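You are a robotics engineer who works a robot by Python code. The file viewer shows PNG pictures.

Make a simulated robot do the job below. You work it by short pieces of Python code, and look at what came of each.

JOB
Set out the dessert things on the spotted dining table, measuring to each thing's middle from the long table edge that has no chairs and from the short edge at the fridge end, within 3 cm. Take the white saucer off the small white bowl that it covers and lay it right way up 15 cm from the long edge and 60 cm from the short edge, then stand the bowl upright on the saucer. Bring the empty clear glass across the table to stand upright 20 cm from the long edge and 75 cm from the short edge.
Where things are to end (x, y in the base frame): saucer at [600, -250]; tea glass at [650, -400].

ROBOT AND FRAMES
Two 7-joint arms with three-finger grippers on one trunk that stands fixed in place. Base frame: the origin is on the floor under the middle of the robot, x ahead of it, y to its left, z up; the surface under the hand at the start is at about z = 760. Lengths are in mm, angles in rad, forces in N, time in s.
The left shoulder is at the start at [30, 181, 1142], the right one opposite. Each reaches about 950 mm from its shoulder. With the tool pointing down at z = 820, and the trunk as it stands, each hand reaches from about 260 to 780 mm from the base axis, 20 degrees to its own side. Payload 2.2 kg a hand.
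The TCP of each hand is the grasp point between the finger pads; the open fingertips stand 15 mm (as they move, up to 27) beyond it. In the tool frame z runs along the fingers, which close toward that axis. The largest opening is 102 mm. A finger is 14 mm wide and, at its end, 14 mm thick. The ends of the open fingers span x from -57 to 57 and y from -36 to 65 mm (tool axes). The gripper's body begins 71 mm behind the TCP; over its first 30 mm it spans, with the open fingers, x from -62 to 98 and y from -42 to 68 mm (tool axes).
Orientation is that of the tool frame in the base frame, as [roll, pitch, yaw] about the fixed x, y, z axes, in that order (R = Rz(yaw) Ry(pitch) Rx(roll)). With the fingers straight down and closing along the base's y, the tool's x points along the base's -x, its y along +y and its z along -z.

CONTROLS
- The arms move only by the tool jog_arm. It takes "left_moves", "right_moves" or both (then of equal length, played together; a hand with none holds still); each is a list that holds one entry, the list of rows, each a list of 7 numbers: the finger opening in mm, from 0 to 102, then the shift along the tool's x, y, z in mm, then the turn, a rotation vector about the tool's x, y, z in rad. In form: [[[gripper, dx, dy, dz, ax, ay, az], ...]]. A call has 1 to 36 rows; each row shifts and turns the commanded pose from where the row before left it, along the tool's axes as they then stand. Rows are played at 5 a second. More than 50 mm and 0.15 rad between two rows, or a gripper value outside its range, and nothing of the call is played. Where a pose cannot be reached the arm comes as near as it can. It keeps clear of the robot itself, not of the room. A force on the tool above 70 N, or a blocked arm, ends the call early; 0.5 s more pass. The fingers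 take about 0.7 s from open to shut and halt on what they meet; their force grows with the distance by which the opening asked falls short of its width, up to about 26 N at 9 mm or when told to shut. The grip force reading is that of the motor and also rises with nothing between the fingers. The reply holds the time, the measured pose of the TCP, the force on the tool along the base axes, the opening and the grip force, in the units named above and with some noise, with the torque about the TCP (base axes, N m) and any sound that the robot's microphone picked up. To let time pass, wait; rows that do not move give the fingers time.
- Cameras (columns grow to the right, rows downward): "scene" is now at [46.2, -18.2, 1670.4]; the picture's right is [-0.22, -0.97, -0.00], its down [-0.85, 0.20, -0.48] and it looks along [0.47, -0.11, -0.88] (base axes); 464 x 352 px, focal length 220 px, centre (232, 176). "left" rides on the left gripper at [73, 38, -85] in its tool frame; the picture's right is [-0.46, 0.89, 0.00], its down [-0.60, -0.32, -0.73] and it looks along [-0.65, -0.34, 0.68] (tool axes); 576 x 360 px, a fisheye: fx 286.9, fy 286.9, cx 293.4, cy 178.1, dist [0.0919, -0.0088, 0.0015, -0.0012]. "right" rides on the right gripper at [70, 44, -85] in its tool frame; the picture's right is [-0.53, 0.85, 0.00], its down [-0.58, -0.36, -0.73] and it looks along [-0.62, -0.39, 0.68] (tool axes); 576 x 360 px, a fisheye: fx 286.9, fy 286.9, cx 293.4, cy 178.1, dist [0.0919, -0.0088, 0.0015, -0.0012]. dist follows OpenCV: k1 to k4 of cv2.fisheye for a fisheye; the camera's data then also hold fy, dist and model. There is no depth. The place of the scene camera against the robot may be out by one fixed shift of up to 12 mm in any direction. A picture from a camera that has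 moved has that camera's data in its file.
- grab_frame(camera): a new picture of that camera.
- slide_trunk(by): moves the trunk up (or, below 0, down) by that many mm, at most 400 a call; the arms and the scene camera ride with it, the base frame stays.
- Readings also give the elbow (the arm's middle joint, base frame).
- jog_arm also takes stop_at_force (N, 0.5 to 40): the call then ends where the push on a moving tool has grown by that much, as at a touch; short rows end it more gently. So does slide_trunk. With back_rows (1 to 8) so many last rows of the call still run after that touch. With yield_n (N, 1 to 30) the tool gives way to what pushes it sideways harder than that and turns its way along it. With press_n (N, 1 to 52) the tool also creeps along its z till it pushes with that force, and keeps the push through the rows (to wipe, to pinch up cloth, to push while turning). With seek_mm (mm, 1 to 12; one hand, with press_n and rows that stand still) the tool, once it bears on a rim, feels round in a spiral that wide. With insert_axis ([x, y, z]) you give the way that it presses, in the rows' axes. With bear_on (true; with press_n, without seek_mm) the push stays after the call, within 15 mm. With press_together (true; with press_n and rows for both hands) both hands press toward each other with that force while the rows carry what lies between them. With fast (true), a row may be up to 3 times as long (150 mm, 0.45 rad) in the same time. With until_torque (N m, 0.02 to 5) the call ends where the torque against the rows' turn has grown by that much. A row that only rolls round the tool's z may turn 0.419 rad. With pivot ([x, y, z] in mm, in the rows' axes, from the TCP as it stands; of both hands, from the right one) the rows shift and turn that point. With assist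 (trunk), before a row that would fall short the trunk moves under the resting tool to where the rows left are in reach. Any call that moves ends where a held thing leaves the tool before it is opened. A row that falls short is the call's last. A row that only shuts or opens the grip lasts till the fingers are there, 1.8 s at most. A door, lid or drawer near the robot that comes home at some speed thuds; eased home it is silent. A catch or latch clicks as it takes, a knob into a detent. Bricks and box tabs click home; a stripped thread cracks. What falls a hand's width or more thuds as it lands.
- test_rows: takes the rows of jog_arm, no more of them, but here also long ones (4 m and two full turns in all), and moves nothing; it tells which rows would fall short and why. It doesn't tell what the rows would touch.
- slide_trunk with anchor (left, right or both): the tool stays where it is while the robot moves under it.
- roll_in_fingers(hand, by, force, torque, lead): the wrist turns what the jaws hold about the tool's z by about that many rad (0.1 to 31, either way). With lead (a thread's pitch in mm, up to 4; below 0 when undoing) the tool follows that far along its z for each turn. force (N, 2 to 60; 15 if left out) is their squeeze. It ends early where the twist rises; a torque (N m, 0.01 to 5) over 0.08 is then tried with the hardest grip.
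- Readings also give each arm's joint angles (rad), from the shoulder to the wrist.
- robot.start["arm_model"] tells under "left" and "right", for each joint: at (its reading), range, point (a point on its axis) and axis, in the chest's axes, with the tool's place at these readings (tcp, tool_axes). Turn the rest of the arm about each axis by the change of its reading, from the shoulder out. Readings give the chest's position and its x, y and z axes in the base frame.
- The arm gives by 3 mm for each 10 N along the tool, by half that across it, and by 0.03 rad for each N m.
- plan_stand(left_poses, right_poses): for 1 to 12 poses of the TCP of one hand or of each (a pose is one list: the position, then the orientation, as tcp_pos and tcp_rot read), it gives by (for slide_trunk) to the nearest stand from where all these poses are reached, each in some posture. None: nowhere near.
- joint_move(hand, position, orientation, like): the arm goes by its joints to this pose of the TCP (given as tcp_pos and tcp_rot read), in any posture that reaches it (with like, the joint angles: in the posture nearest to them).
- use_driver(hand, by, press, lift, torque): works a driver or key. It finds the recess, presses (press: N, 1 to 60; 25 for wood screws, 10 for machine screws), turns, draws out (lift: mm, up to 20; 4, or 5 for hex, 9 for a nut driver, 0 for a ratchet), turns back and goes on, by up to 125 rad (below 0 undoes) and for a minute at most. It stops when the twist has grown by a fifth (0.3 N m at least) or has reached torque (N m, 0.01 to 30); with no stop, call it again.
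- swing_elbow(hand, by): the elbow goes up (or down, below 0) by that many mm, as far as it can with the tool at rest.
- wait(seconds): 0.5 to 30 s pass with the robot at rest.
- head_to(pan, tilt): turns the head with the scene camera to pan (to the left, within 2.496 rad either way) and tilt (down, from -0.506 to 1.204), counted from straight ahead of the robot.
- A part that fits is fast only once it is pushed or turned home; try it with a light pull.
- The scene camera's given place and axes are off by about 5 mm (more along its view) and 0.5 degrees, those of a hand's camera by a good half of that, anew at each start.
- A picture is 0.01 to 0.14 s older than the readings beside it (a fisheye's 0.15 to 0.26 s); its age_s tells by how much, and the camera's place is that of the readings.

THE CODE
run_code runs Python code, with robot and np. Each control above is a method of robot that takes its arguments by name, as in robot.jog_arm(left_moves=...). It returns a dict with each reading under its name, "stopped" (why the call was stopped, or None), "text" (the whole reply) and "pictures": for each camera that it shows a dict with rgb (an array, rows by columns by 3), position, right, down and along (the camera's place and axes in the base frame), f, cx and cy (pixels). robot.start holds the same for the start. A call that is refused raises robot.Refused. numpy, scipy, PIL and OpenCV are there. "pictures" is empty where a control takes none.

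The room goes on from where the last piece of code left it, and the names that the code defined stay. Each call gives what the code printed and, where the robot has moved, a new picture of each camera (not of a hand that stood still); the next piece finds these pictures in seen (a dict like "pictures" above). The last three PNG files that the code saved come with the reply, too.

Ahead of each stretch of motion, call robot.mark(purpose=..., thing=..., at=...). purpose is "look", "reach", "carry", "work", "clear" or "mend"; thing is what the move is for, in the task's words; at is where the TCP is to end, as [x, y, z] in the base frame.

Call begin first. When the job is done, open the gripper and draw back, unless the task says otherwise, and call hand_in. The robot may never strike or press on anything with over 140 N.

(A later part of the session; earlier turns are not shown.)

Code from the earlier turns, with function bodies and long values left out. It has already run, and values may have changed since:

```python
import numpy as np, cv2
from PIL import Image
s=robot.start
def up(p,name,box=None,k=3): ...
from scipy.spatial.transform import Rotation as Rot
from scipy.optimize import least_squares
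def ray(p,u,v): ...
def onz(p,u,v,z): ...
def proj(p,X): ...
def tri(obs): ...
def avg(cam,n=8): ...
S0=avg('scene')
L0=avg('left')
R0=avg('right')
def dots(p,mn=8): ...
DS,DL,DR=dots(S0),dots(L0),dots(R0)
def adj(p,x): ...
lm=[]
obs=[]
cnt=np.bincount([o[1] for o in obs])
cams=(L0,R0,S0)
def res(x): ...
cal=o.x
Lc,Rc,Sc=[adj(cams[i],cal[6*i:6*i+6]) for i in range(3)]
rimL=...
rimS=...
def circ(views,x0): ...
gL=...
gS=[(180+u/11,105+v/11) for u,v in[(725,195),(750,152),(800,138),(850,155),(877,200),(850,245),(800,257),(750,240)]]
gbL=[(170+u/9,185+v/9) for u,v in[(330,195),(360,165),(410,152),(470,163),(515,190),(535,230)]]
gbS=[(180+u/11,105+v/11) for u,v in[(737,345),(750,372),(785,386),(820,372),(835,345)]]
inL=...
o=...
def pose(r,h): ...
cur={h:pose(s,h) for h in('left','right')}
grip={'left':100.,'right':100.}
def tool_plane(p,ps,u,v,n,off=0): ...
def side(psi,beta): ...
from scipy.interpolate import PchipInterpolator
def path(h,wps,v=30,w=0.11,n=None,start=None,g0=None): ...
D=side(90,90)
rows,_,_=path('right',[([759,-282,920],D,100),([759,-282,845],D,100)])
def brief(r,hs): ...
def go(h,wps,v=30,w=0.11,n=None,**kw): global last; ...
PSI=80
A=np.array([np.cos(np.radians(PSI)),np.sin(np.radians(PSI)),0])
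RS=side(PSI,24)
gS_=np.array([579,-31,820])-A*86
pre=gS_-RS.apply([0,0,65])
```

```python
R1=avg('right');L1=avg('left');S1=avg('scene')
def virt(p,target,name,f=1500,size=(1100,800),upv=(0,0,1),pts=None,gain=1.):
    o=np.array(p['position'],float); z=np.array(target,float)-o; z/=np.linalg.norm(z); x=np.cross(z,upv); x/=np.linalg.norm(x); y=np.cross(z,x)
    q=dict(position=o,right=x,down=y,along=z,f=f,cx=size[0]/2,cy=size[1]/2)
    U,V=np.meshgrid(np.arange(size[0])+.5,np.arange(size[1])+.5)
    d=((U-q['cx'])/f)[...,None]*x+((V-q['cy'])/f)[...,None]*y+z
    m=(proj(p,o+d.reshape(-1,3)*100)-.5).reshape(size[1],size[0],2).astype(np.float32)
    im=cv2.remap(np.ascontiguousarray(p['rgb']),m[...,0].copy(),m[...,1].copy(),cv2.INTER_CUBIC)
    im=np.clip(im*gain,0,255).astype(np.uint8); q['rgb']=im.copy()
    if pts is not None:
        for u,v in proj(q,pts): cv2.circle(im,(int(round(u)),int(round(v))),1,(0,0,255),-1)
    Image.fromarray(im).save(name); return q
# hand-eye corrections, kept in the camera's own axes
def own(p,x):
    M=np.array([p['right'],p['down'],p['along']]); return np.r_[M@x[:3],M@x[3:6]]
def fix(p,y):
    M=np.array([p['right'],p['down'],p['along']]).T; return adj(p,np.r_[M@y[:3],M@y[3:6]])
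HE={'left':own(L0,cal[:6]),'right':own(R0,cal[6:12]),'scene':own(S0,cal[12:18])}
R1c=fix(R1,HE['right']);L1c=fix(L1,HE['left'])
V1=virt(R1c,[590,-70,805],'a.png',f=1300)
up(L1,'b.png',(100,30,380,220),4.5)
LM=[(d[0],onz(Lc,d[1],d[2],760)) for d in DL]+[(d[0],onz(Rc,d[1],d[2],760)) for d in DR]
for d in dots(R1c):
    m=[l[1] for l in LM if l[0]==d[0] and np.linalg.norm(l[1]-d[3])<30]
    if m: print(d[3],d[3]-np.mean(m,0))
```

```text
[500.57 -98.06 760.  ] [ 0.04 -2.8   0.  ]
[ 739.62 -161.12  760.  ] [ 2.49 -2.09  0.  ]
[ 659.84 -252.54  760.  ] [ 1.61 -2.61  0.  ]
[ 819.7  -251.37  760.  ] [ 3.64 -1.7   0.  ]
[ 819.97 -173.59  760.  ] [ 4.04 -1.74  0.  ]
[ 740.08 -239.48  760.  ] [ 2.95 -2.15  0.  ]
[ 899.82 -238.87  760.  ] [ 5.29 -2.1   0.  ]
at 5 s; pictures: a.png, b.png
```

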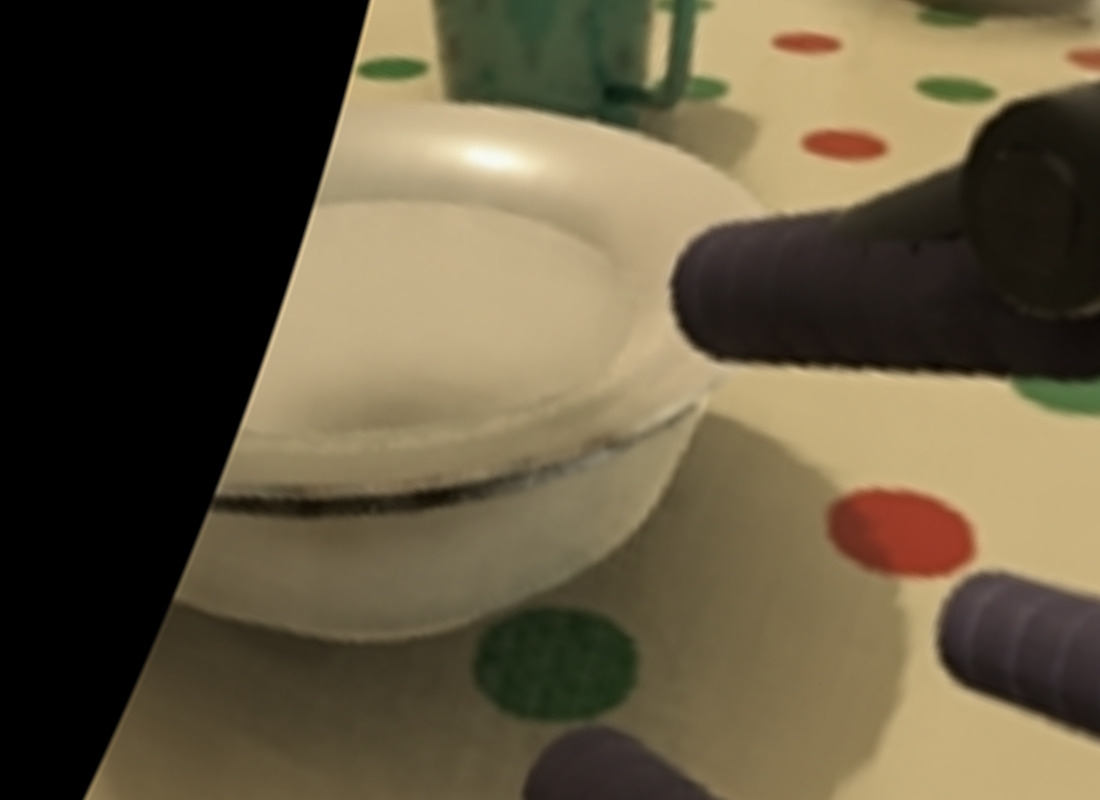

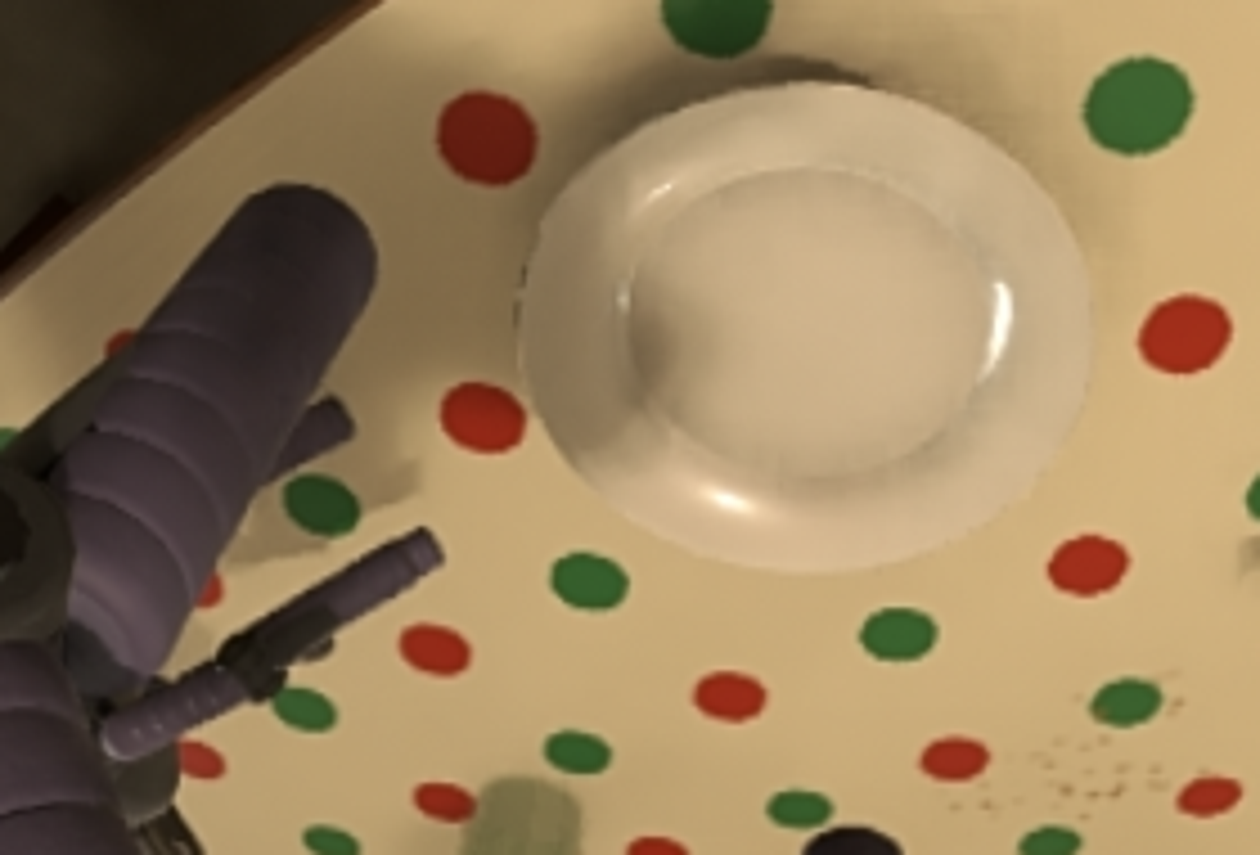

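```python
def BA(views):
    lm=[];obs=[]
    for ci,(nm,p) in enumerate(views):
        if 'dots' not in p: p['dots']=dots(fix(p,HE[nm]))
        for d in p['dots']:
            j=[i for i,l in enumerate(lm) if l[0]==d[0] and np.linalg.norm(l[1]-d[3][:2])<30]
            if j: j=j[0]
            else: lm.append((d[0],d[3][:2].copy())); j=len(lm)-1
            obs.append((ci,j,d[1],d[2]))
    cnt=np.bincount([o[1] for o in obs]); ix={'left':0,'right':6,'scene':12}
    obs=[(ci,j,np.array([views[ci][1][k] for k in('right','down','along')])@ray(views[ci][1],u,v)) for ci,j,u,v in obs if cnt[j]>1]
    def cs(x): return [fix(p,x[ix[nm]:ix[nm]+6]+x[19+6*i:25+6*i]) for i,(nm,p) in enumerate(views)]
    sg=np.r_[[2.]*3+[.003]*3+[2.]*3+[.003]*3+[7.]*3+[.006]*3+[1.],([.4]*3+[.001]*3)*len(views)]
    def res(x):
        c=cs(x);Ms=[np.array([q['right'],q['down'],q['along']]).T for q in c];P={}
        for ci,j,d in obs:
            d=Ms[ci]@d;o=c[ci]['position'];P.setdefault(j,[]).append((o+d*(760+x[18]-o[2])/d[2])[:2])
        return np.r_[np.concatenate([(np.array(a)-np.mean(a,0)).ravel() for a in P.values()])/0.5,x/sg]
    o=least_squares(res,np.zeros(len(sg)),loss='soft_l1',x_scale=sg)
    for k in ix: HE[k]=o.x[ix[k]:ix[k]+6]
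    print({k:(v[:3],v[3:]*1000) for k,v in HE.items()},o.x[18],np.std(o.fun))
    return cs(o.x)
Lc,Rc,Sc,R1c=BA([('left',L0),('right',R0),('scene',S0),('right',R1)])
Rold=V1
def back(V,p_old,pts): return [tuple(proj(p_old,np.array(V['position'])+100*ray(V,u,v))[0]) for u,v in pts]
R1old=fix(R1,own(R0,cal[6:12]))
rimR=back(V1,R1old,[(345,103),(440,100),(540,108),(630,128),(700,160),(750,195),(725,378),(680,412),(600,442),(500,476),(400,494),(300,500),(225,496)])
print('rim',circ([(Lc,rimL),(R1c,rimR)],[579,-31,820,76]))
inR=back(V1,R1old,[(320,206),(400,200),(500,210),(570,232),(610,270)])
print('well',circ([(Lc,inL),(R1c,inR)],[579,-31,810,50]))
C,_=circ([(Lc,rimL),(R1c,rimR)],[579,-31,820,76])
bw=back(V1,R1old,[(708,400),(690,440),(665,490),(635,530),(580,570),(500,610),(430,637),(360,643),(290,634),(180,602)])
for z in range(760,820,5):
    print(z,min(np.linalg.norm(onz(R1c,u,v,z)[:2]-C[:2]) for u,v in bw).round(1),[int(np.linalg.norm(onz(R1c,u,v,z)[:2]-C[:2])) for u,v in bw])
L1c=dict(Lc);L1c['rgb']=L1['rgb']
ps=pose(last,'right')
for nm,(ul,vl),(ur,vr) in [('top',(433,547),(347,95)),('near',(343,415),(234,99))]:
    X,e=tri([(L1c,100+ul/4.5,30+vl/4.5),(R1c,ur,vr)]); print(nm,X,e,ps[1].inv().apply(X-ps[0]))
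print(tool_plane(L1c,ps,100+433/4.5,30+547/4.5,[0,1,0],28.2),tool_plane(L1c,ps,100+343/4.5,30+415/4.5,[0,1,0],-14.1))
def ring(c,z,r,n=90): t=np.linspace(0,2*np.pi,n); return np.c_[c[0]+r*np.cos(t),c[1]+r*np.sin(t),np.full(n,z)]
V=virt(R1c,[590,-70,805],'a.png',f=1300,pts=ring(C,C[2],C[3]),gain=1.2)
up(R1,'b.png',(160,0,440,220),4.5)
```

```text
{'left': (array([-3.63, -1.19,  0.02]), array([ 2.13, -0.05, -0.25])), 'right': (array([0.82, 0.51, 0.14]), array([-0.66, -6.13,  3.54])), 'scene': (array([ 6.92, -3.42,  7.45]), array([ 8.42, -7.64,  3.54]))} -0.18359317075015624 0.6412264043916073
rim (array([576.33, -31.99, 823.72,  75.94]), np.float64(1.2445278573820875))
well (array([576.34, -32.72, 811.34,  48.95]), np.float64(0.7846326789029424))
760 34.7 [86, 72, 59, 50, 41, 34, 34, 34, 35, 43]
765 39.6 [80, 68, 57, 50, 43, 39, 40, 40, 40, 45]
770 44.5 [75, 65, 56, 51, 46, 44, 45, 45, 44, 47]
775 49.6 [71, 62, 56, 53, 50, 49, 51, 51, 49, 50]
780 54.3 [68, 60, 56, 55, 54, 54, 57, 56, 55, 54]
785 58.3 [65, 60, 58, 58, 58, 60, 62, 62, 60, 58]
790 60.4 [63, 60, 60, 62, 63, 65, 68, 67, 65, 63]
795 61.6 [63, 61, 63, 66, 68, 70, 73, 73, 71, 67]
800 63.3 [63, 63, 67, 70, 73, 76, 79, 78, 76, 72]
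805 64.7 [64, 66, 71, 75, 78, 82, 84, 84, 82, 77]
810 67.1 [67, 70, 75, 80, 84, 87, 90, 90, 87, 83]
815 70.3 [70, 74, 80, 85, 89, 93, 95, 95, 93, 88]
top [ 560.2  -135.29  859.72] [0.6957716177191855, 0.6957580613218847] [ 0.24 26.45 30.22]
near [ 528.01 -153.28  824.78] [0.36111287695638733, 0.36110907231292627] [ 28.77 -14.96  23.04]
[ 2.  28.2 30.9] [ 28.75 -14.1   23.13]
at 5 s; pictures: a.png, b.png
```

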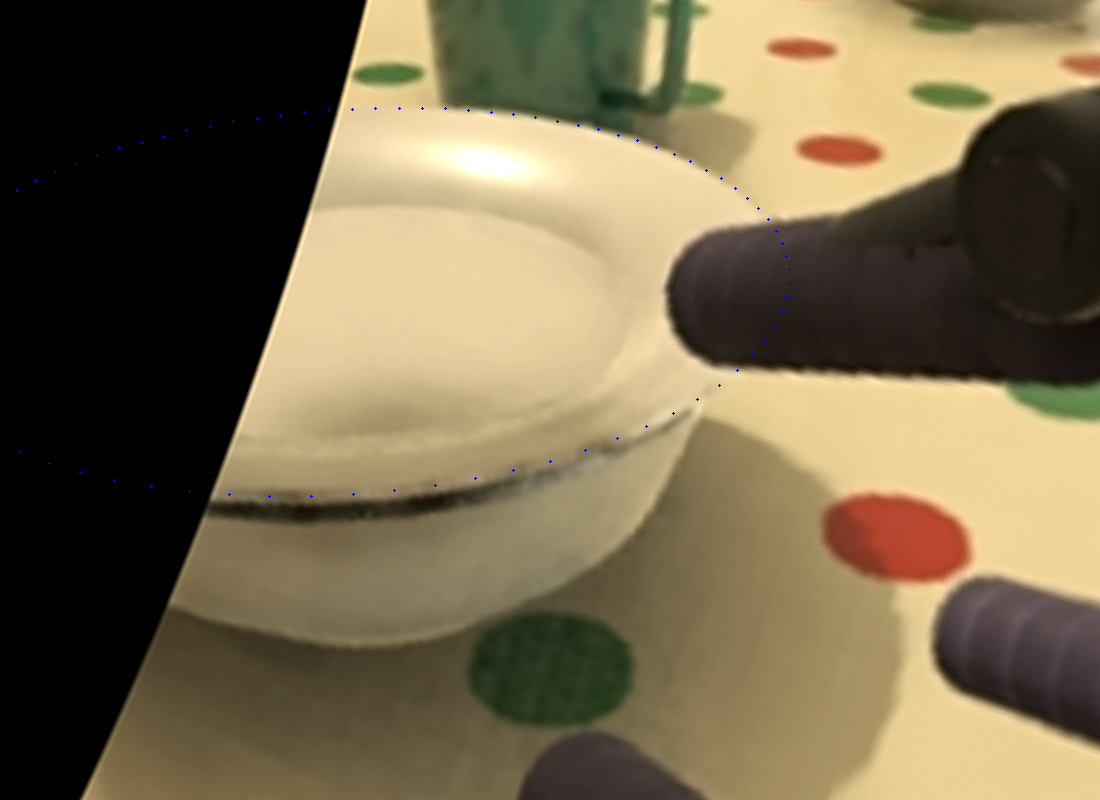

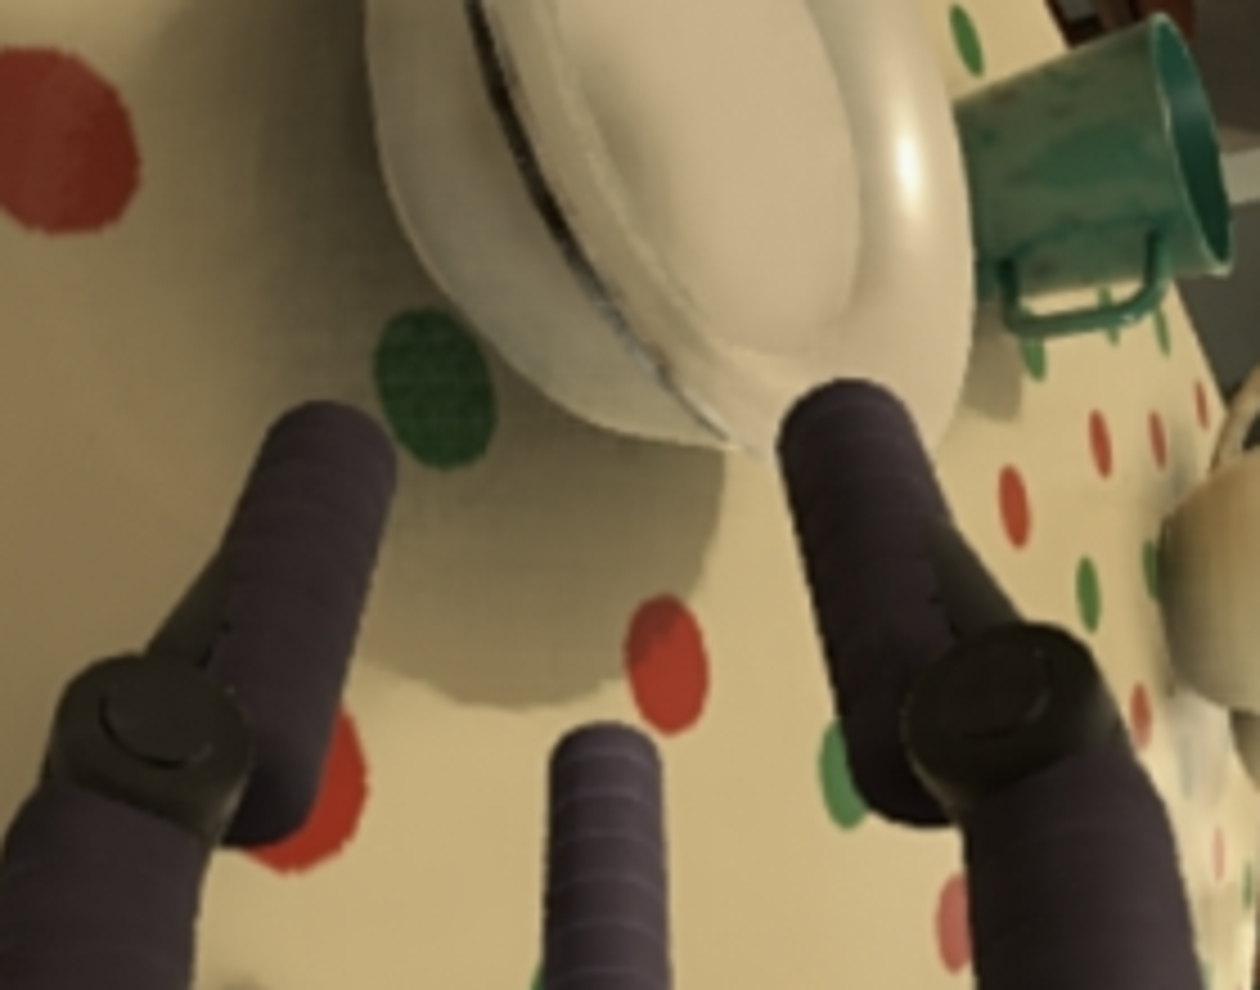

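```python
Va=virt(R1c,[576,-32,800],'a.png',f=1600,size=(1300,800),gain=1.4)
Vb=virt(Lc,[576,-32,800],'b.png',f=2200,size=(1200,1000),gain=1.2)
S1c=dict(Sc);S1c['rgb']=S1['rgb']
print(S1['position'],S1['along'],S0['along'],L1['position'],L1['along'],L0['along'])
Vc=virt(S1c,[576,-32,800],'c.png',f=4500,size=(1200,1000),gain=1.15)
def circ3(views,x0):
    def r(x):
        n=np.array([x[4],x[5],1.]);n/=np.linalg.norm(n);out=[]
        e1=np.cross([0,1,0],n);e1/=np.linalg.norm(e1);e2=np.cross(n,e1)
        for p,pts in views:
            for u,v in pts:
                d=ray(p,u,v);o=np.array(p['position']);X=o+d*((x[:3]-o)@n)/(d@n);q=X-x[:3];rr=np.linalg.norm(q);t=np.cross(n,q/rr);m=np.cross(t,d);m/=np.linalg.norm(m)
                out.append((rr-x[3])*abs(m@q/rr))
        return np.array(out)
    o=least_squares(r,x0);return o.x,np.std(o.fun)
x,e=circ3([(Lc,rimL),(R1c,rimR)],[576,-32,823,76,0,0]);print(x,x[4:]*57.3,e)
```

```text
[  46.7  -18.  1670.4] [ 0.47 -0.11 -0.88] [ 0.47 -0.11 -0.88] [ 421.7   71.7 1109.7] [ 0.65 -0.34 -0.68] [ 0.65 -0.34 -0.68]
[576.31 -31.93 823.18  75.21  -0.01  -0.01] [-0.69 -0.54] 0.5476656055497787
at 5 s; pictures: a.png, b.png, c.png
```

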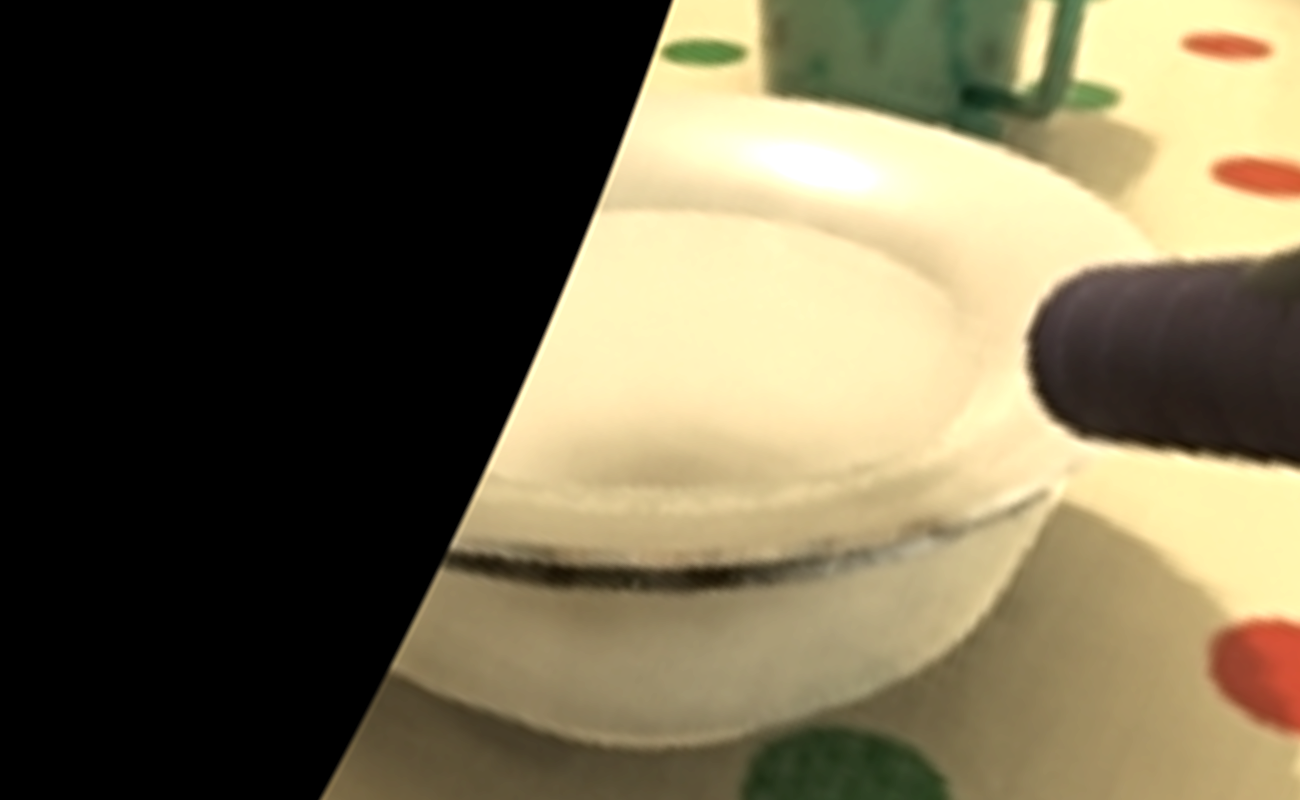

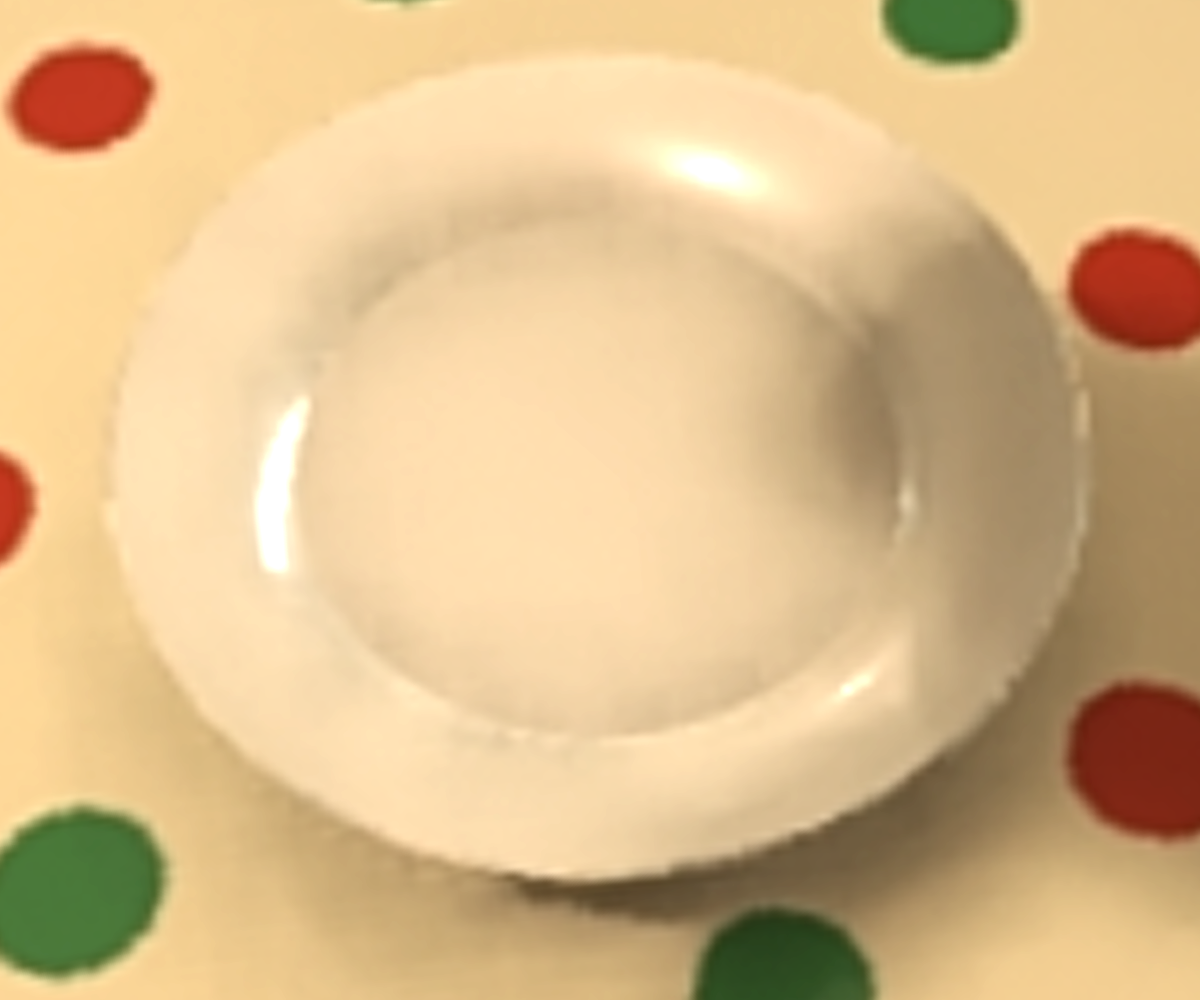

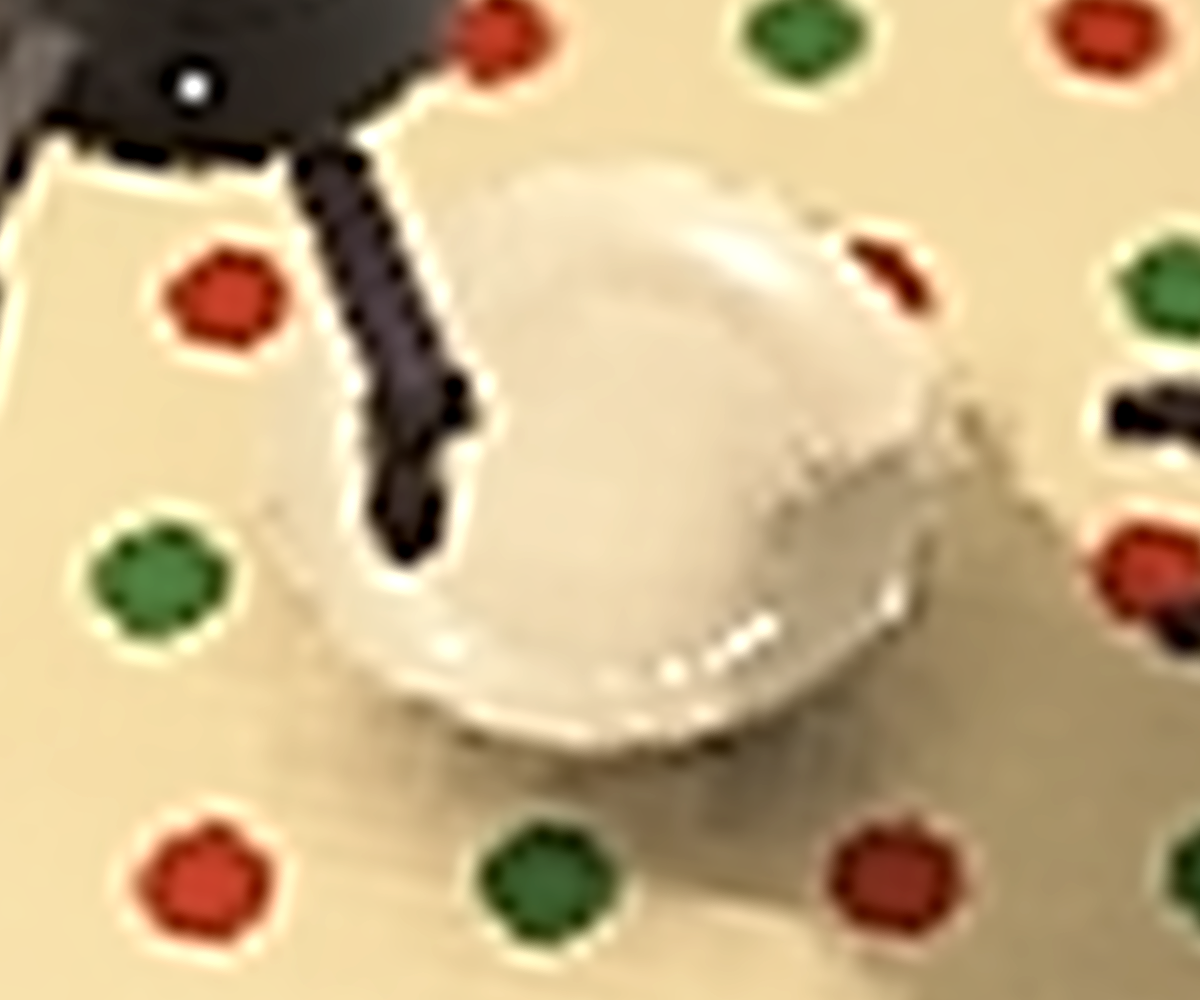

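```python
CS=np.array([576.3,-32,821.]); RS=side(PSI,16)
E=CS-A*75.2
gS_=E-RS.apply([0,3.5,17])-np.array([0,0.5,1.0])
print(gS_)
robot.mark(purpose='reach',thing='white saucer',at=gS_.tolist())
r=go('right',[(gS_-RS.apply([0,0,25]),RS,36),(gS_,RS,32)],v=12,w=0.05)
R2=avg('right');L2=avg('left')
R2c=fix(R2,HE['right']);L2c=dict(Lc);L2c['rgb']=L2['rgb']
Va=virt(R2c,E,'a.png',f=1100,size=(1200,800),gain=1.5,pts=ring(CS,822,75.2))
Vb=virt(L2c,E,'b.png',f=2600,size=(1200,900),gain=1.3,pts=ring(CS,823,75.2))
```

```text
[ 560.24 -123.6   821.32]
t 7.0 stopped None
right [561.3, -120.6, 822.0] [1.85, 0.003, 2.966] F [-0.2, -0.3, 0.3] T [-0.03, 0.02, 0.03] open 30.5 gf 0.0 cmd [ 560.24 -123.6   821.32]
at 7 s; pictures: scene, right, a.png, b.png
```

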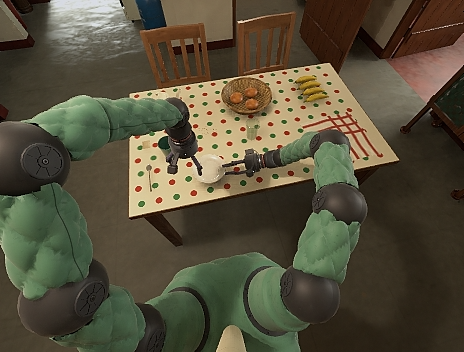

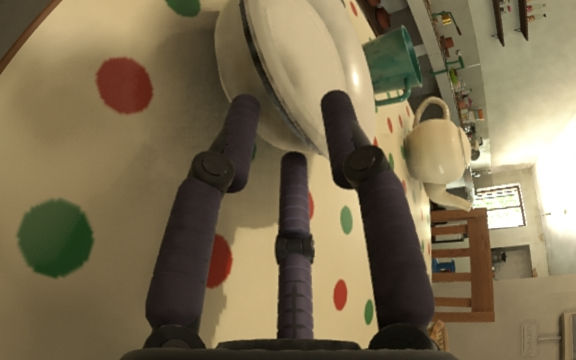

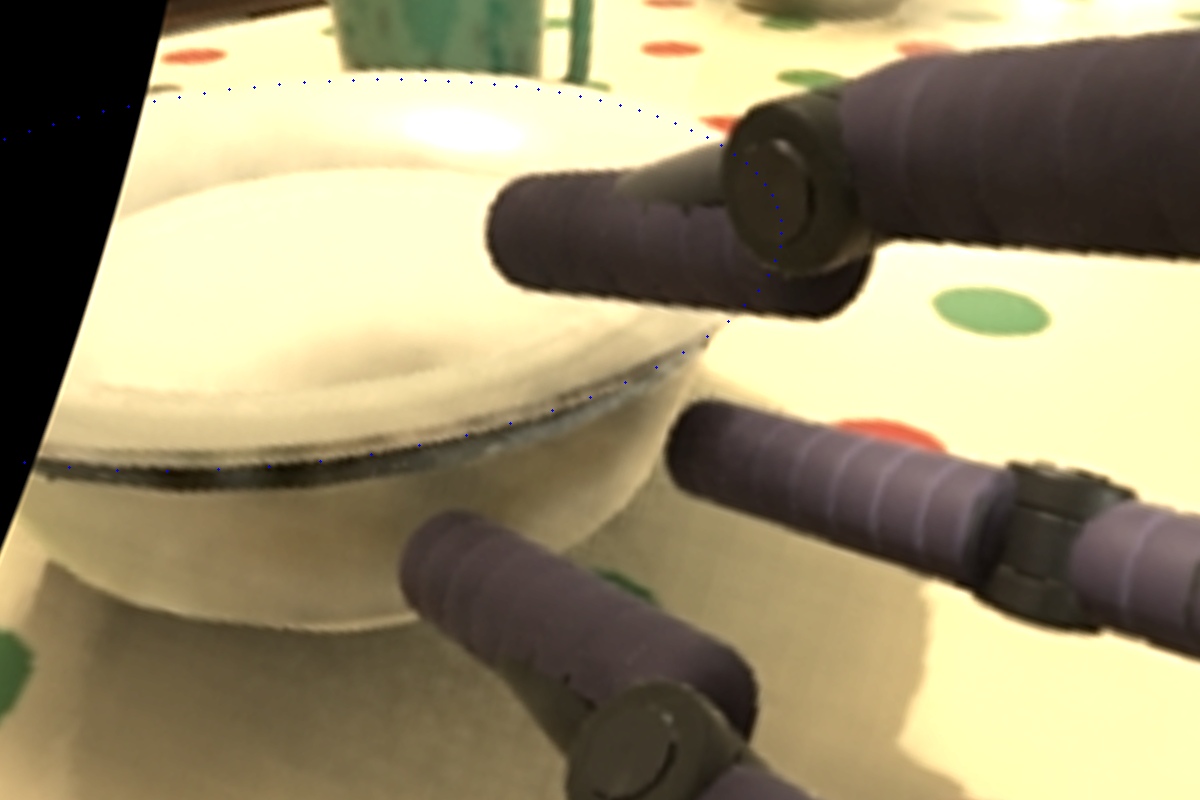

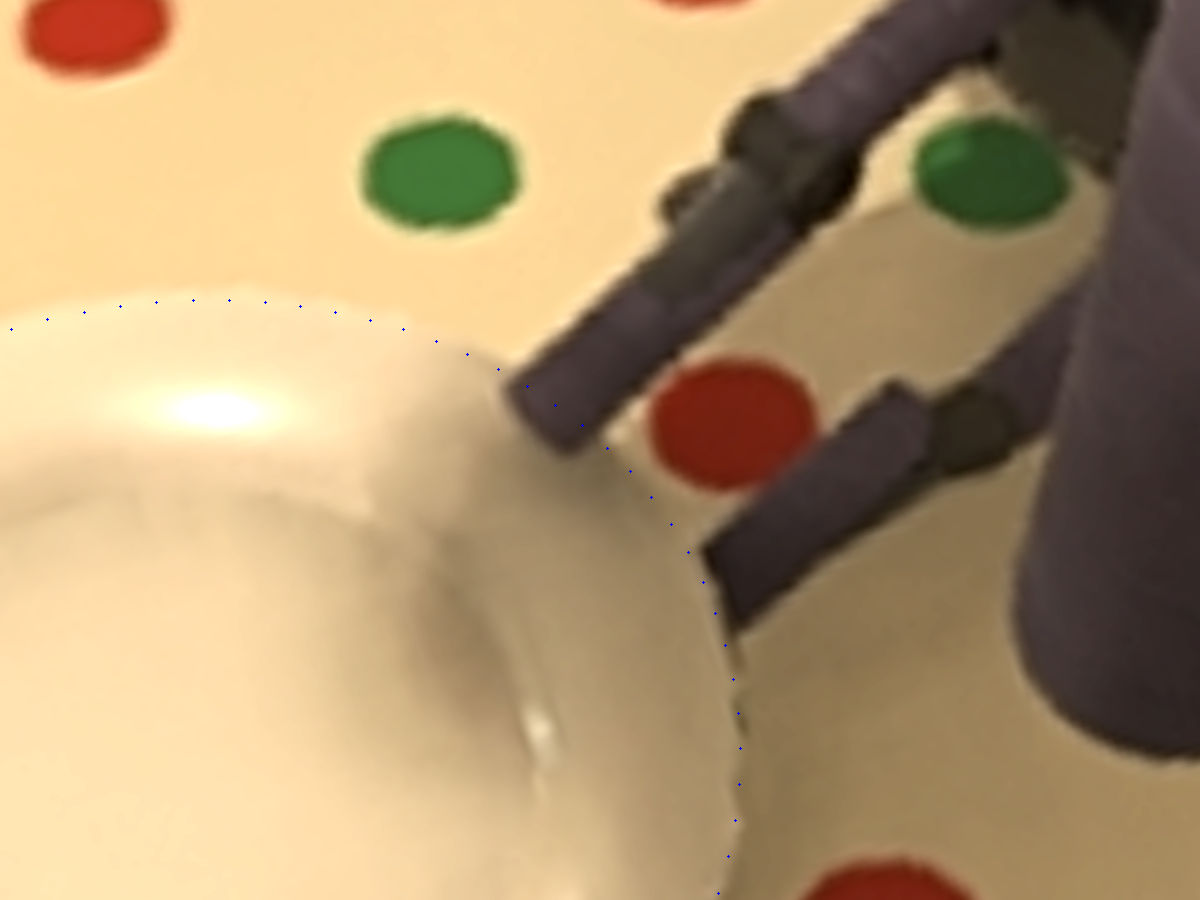

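```python
Lc,Rc,Sc,R1c,R2c,L2c=BA([('left',L0),('right',R0),('scene',S0),('right',R1),('right',R2),('left',L2)])
print(R2['position'],L2['position'])
def tcp_from_cam(p,h):
    p0=s['pictures'][h];ps0=pose(s,h);M0=np.array([p0['right'],p0['down'],p0['along']]).T;M=np.array([p['right'],p['down'],p['along']]).T
    R=Rot.from_matrix(M@M0.T)*ps0[1];return np.array(p['position'])-R.apply(ps0[1].inv().apply(p0['position']-ps0[0])),R
ps=tcp_from_cam(R2,'right');print(ps[0],ps[1].as_euler('xyz'))
def fingers(ps,o,zs=(27,)):
    out=[]
    for a in (90,-30,210):
        c=(o/2+7)*np.array([np.cos(np.radians(a)),np.sin(np.radians(a))])
        for z in zs: out.append(ring(c,z,7,24))
    return ps[1].apply(np.vstack(out))+ps[0]
x,e=circ3([(Lc,rimL),(R1c,rimR)],[576,-32,823,76,0,0]);print(x,x[4:]*57.3,e)
pts=np.vstack([fingers(ps,30.5),ring(x,x[2],x[3])])
Va=virt(R2c,E,'a.png',f=1100,size=(1300,800),gain=1.1,pts=pts)
Vb=virt(L2c,[570,-60,820],'b.png',f=2200,size=(1300,1000),gain=1.1,pts=pts)
Vc=virt(Lc,[570,-60,820],'c.png',f=2200,size=(1300,1000),gain=1.1,pts=pts)
```

```text
{'left': (array([-3.49, -1.3 ,  0.4 ]), array([ 1.69, -0.46,  0.41])), 'right': (array([0.94, 0.07, 0.19]), array([-1.37, -6.62,  4.54])), 'scene': (array([ 6.91, -2.45,  7.99]), array([ 9.53, -7.69,  4.34]))} -0.2167433651122862 0.6520840866880421
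[ 480.1 -180.1  888.6] [ 421.8   71.8 1109.7]
[ 561.48 -124.97  824.13] [1.85 0.   2.97]
[576.56 -31.92 823.27  75.16  -0.01  -0.01] [-0.7  -0.53] 0.5434228533580929
at 7 s; pictures: a.png, b.png, c.png
```

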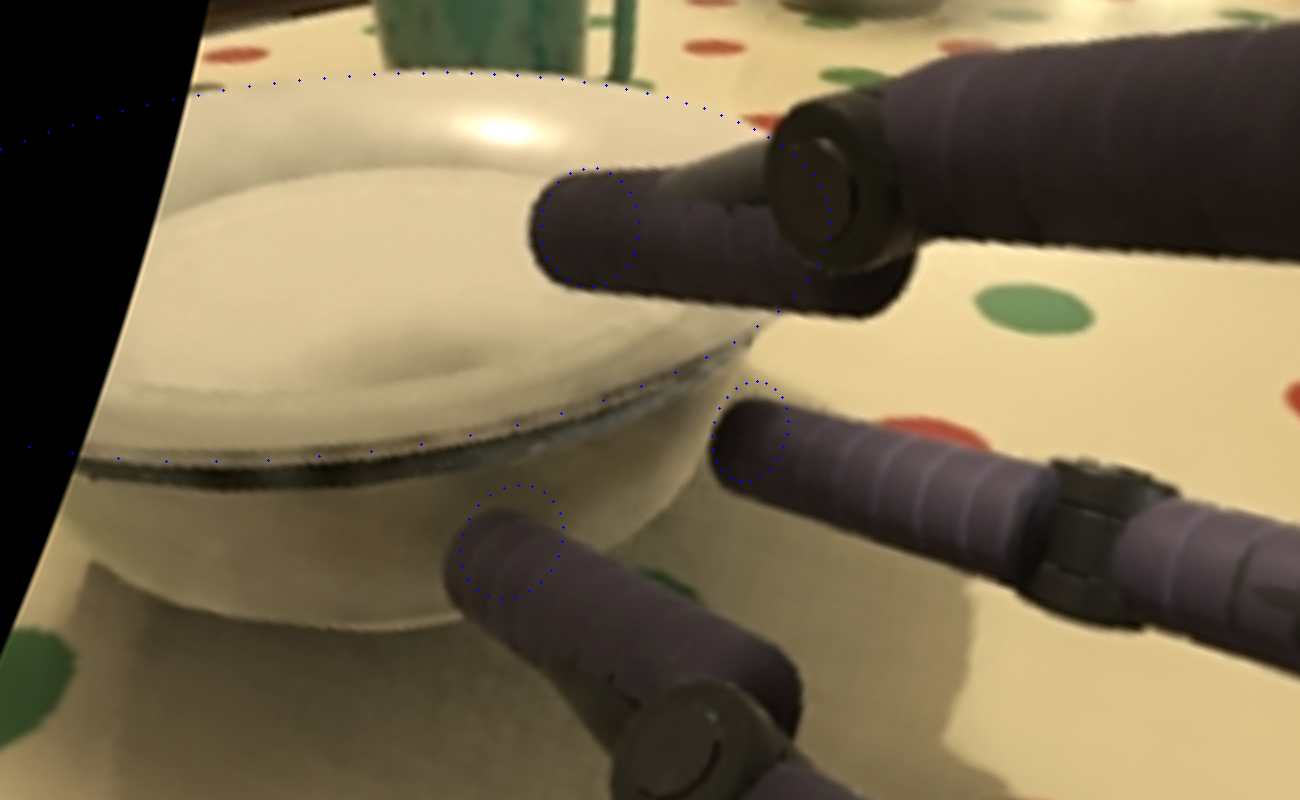

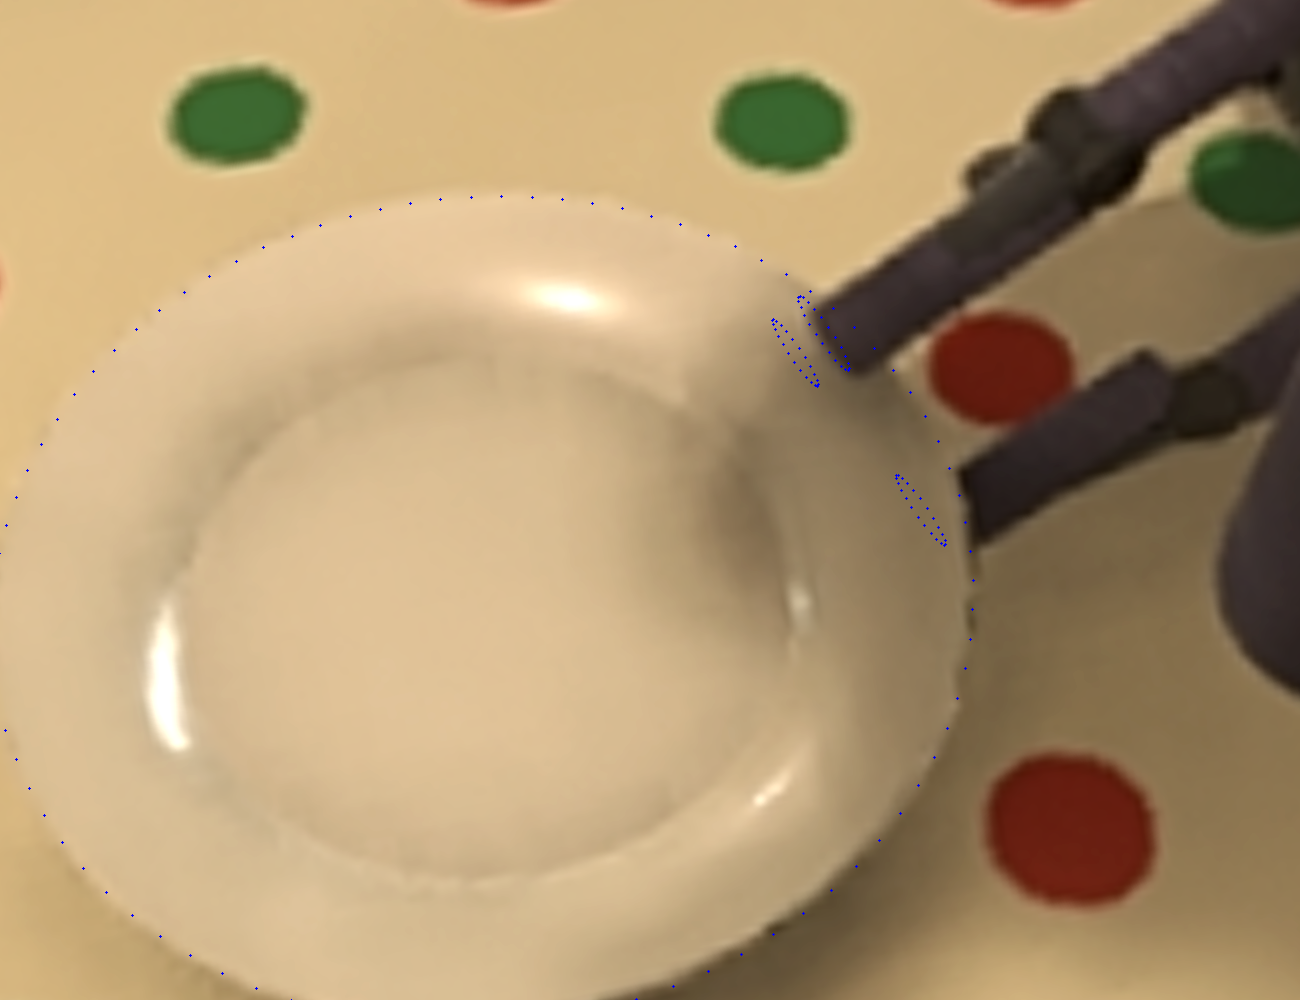

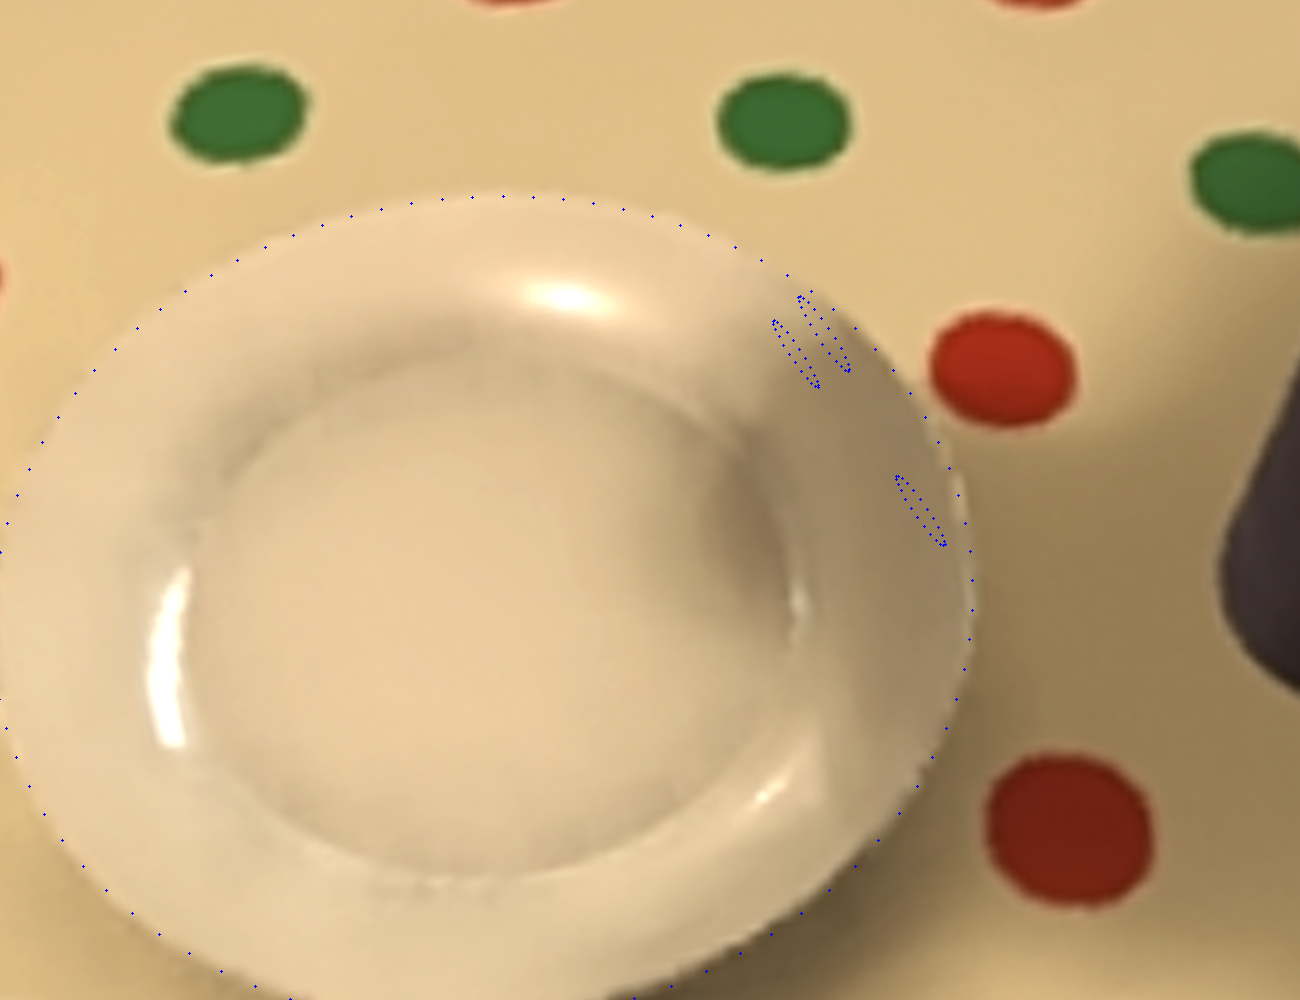

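```python
def rd(h,n=6):
    rs=[robot.grab_frame(camera=h) for _ in range(n)]
    return {k:np.mean([r[k] for r in rs],0) for k in rs[0] if k.startswith(h) and 'rot' not in k}
print(rd('right'))
g2=cur['right'][0]+RS.apply([0,0.7,9])
robot.mark(purpose='reach',thing='white saucer',at=g2.tolist())
r=go('right',[(g2,RS,24)],n=4)
R3=avg('right');L3=avg('left')
R3c=fix(R3,HE['right']);L3c=dict(L2c);L3c['rgb']=L3['rgb']
pts=ring(x,x[2],x[3])
Va=virt(R3c,E,'a.png',f=1100,size=(1300,800),gain=1.1,pts=pts)
Vb=virt(L3c,[570,-60,820],'b.png',f=2200,size=(1300,1000),gain=1.1,pts=pts)
print(rd('right'))
```

```text
{}
t 8.1 stopped None
right [563.6, -114.5, 821.2] [1.848, 0.001, 2.968] F [0.4, -1.1, -0.2] T [-0.01, -0.01, -0.02] open 21.6 gf 0.0 cmd [ 561.77 -114.89  819.51]
{}
at 8 s; pictures: scene, right, a.png, b.png
```

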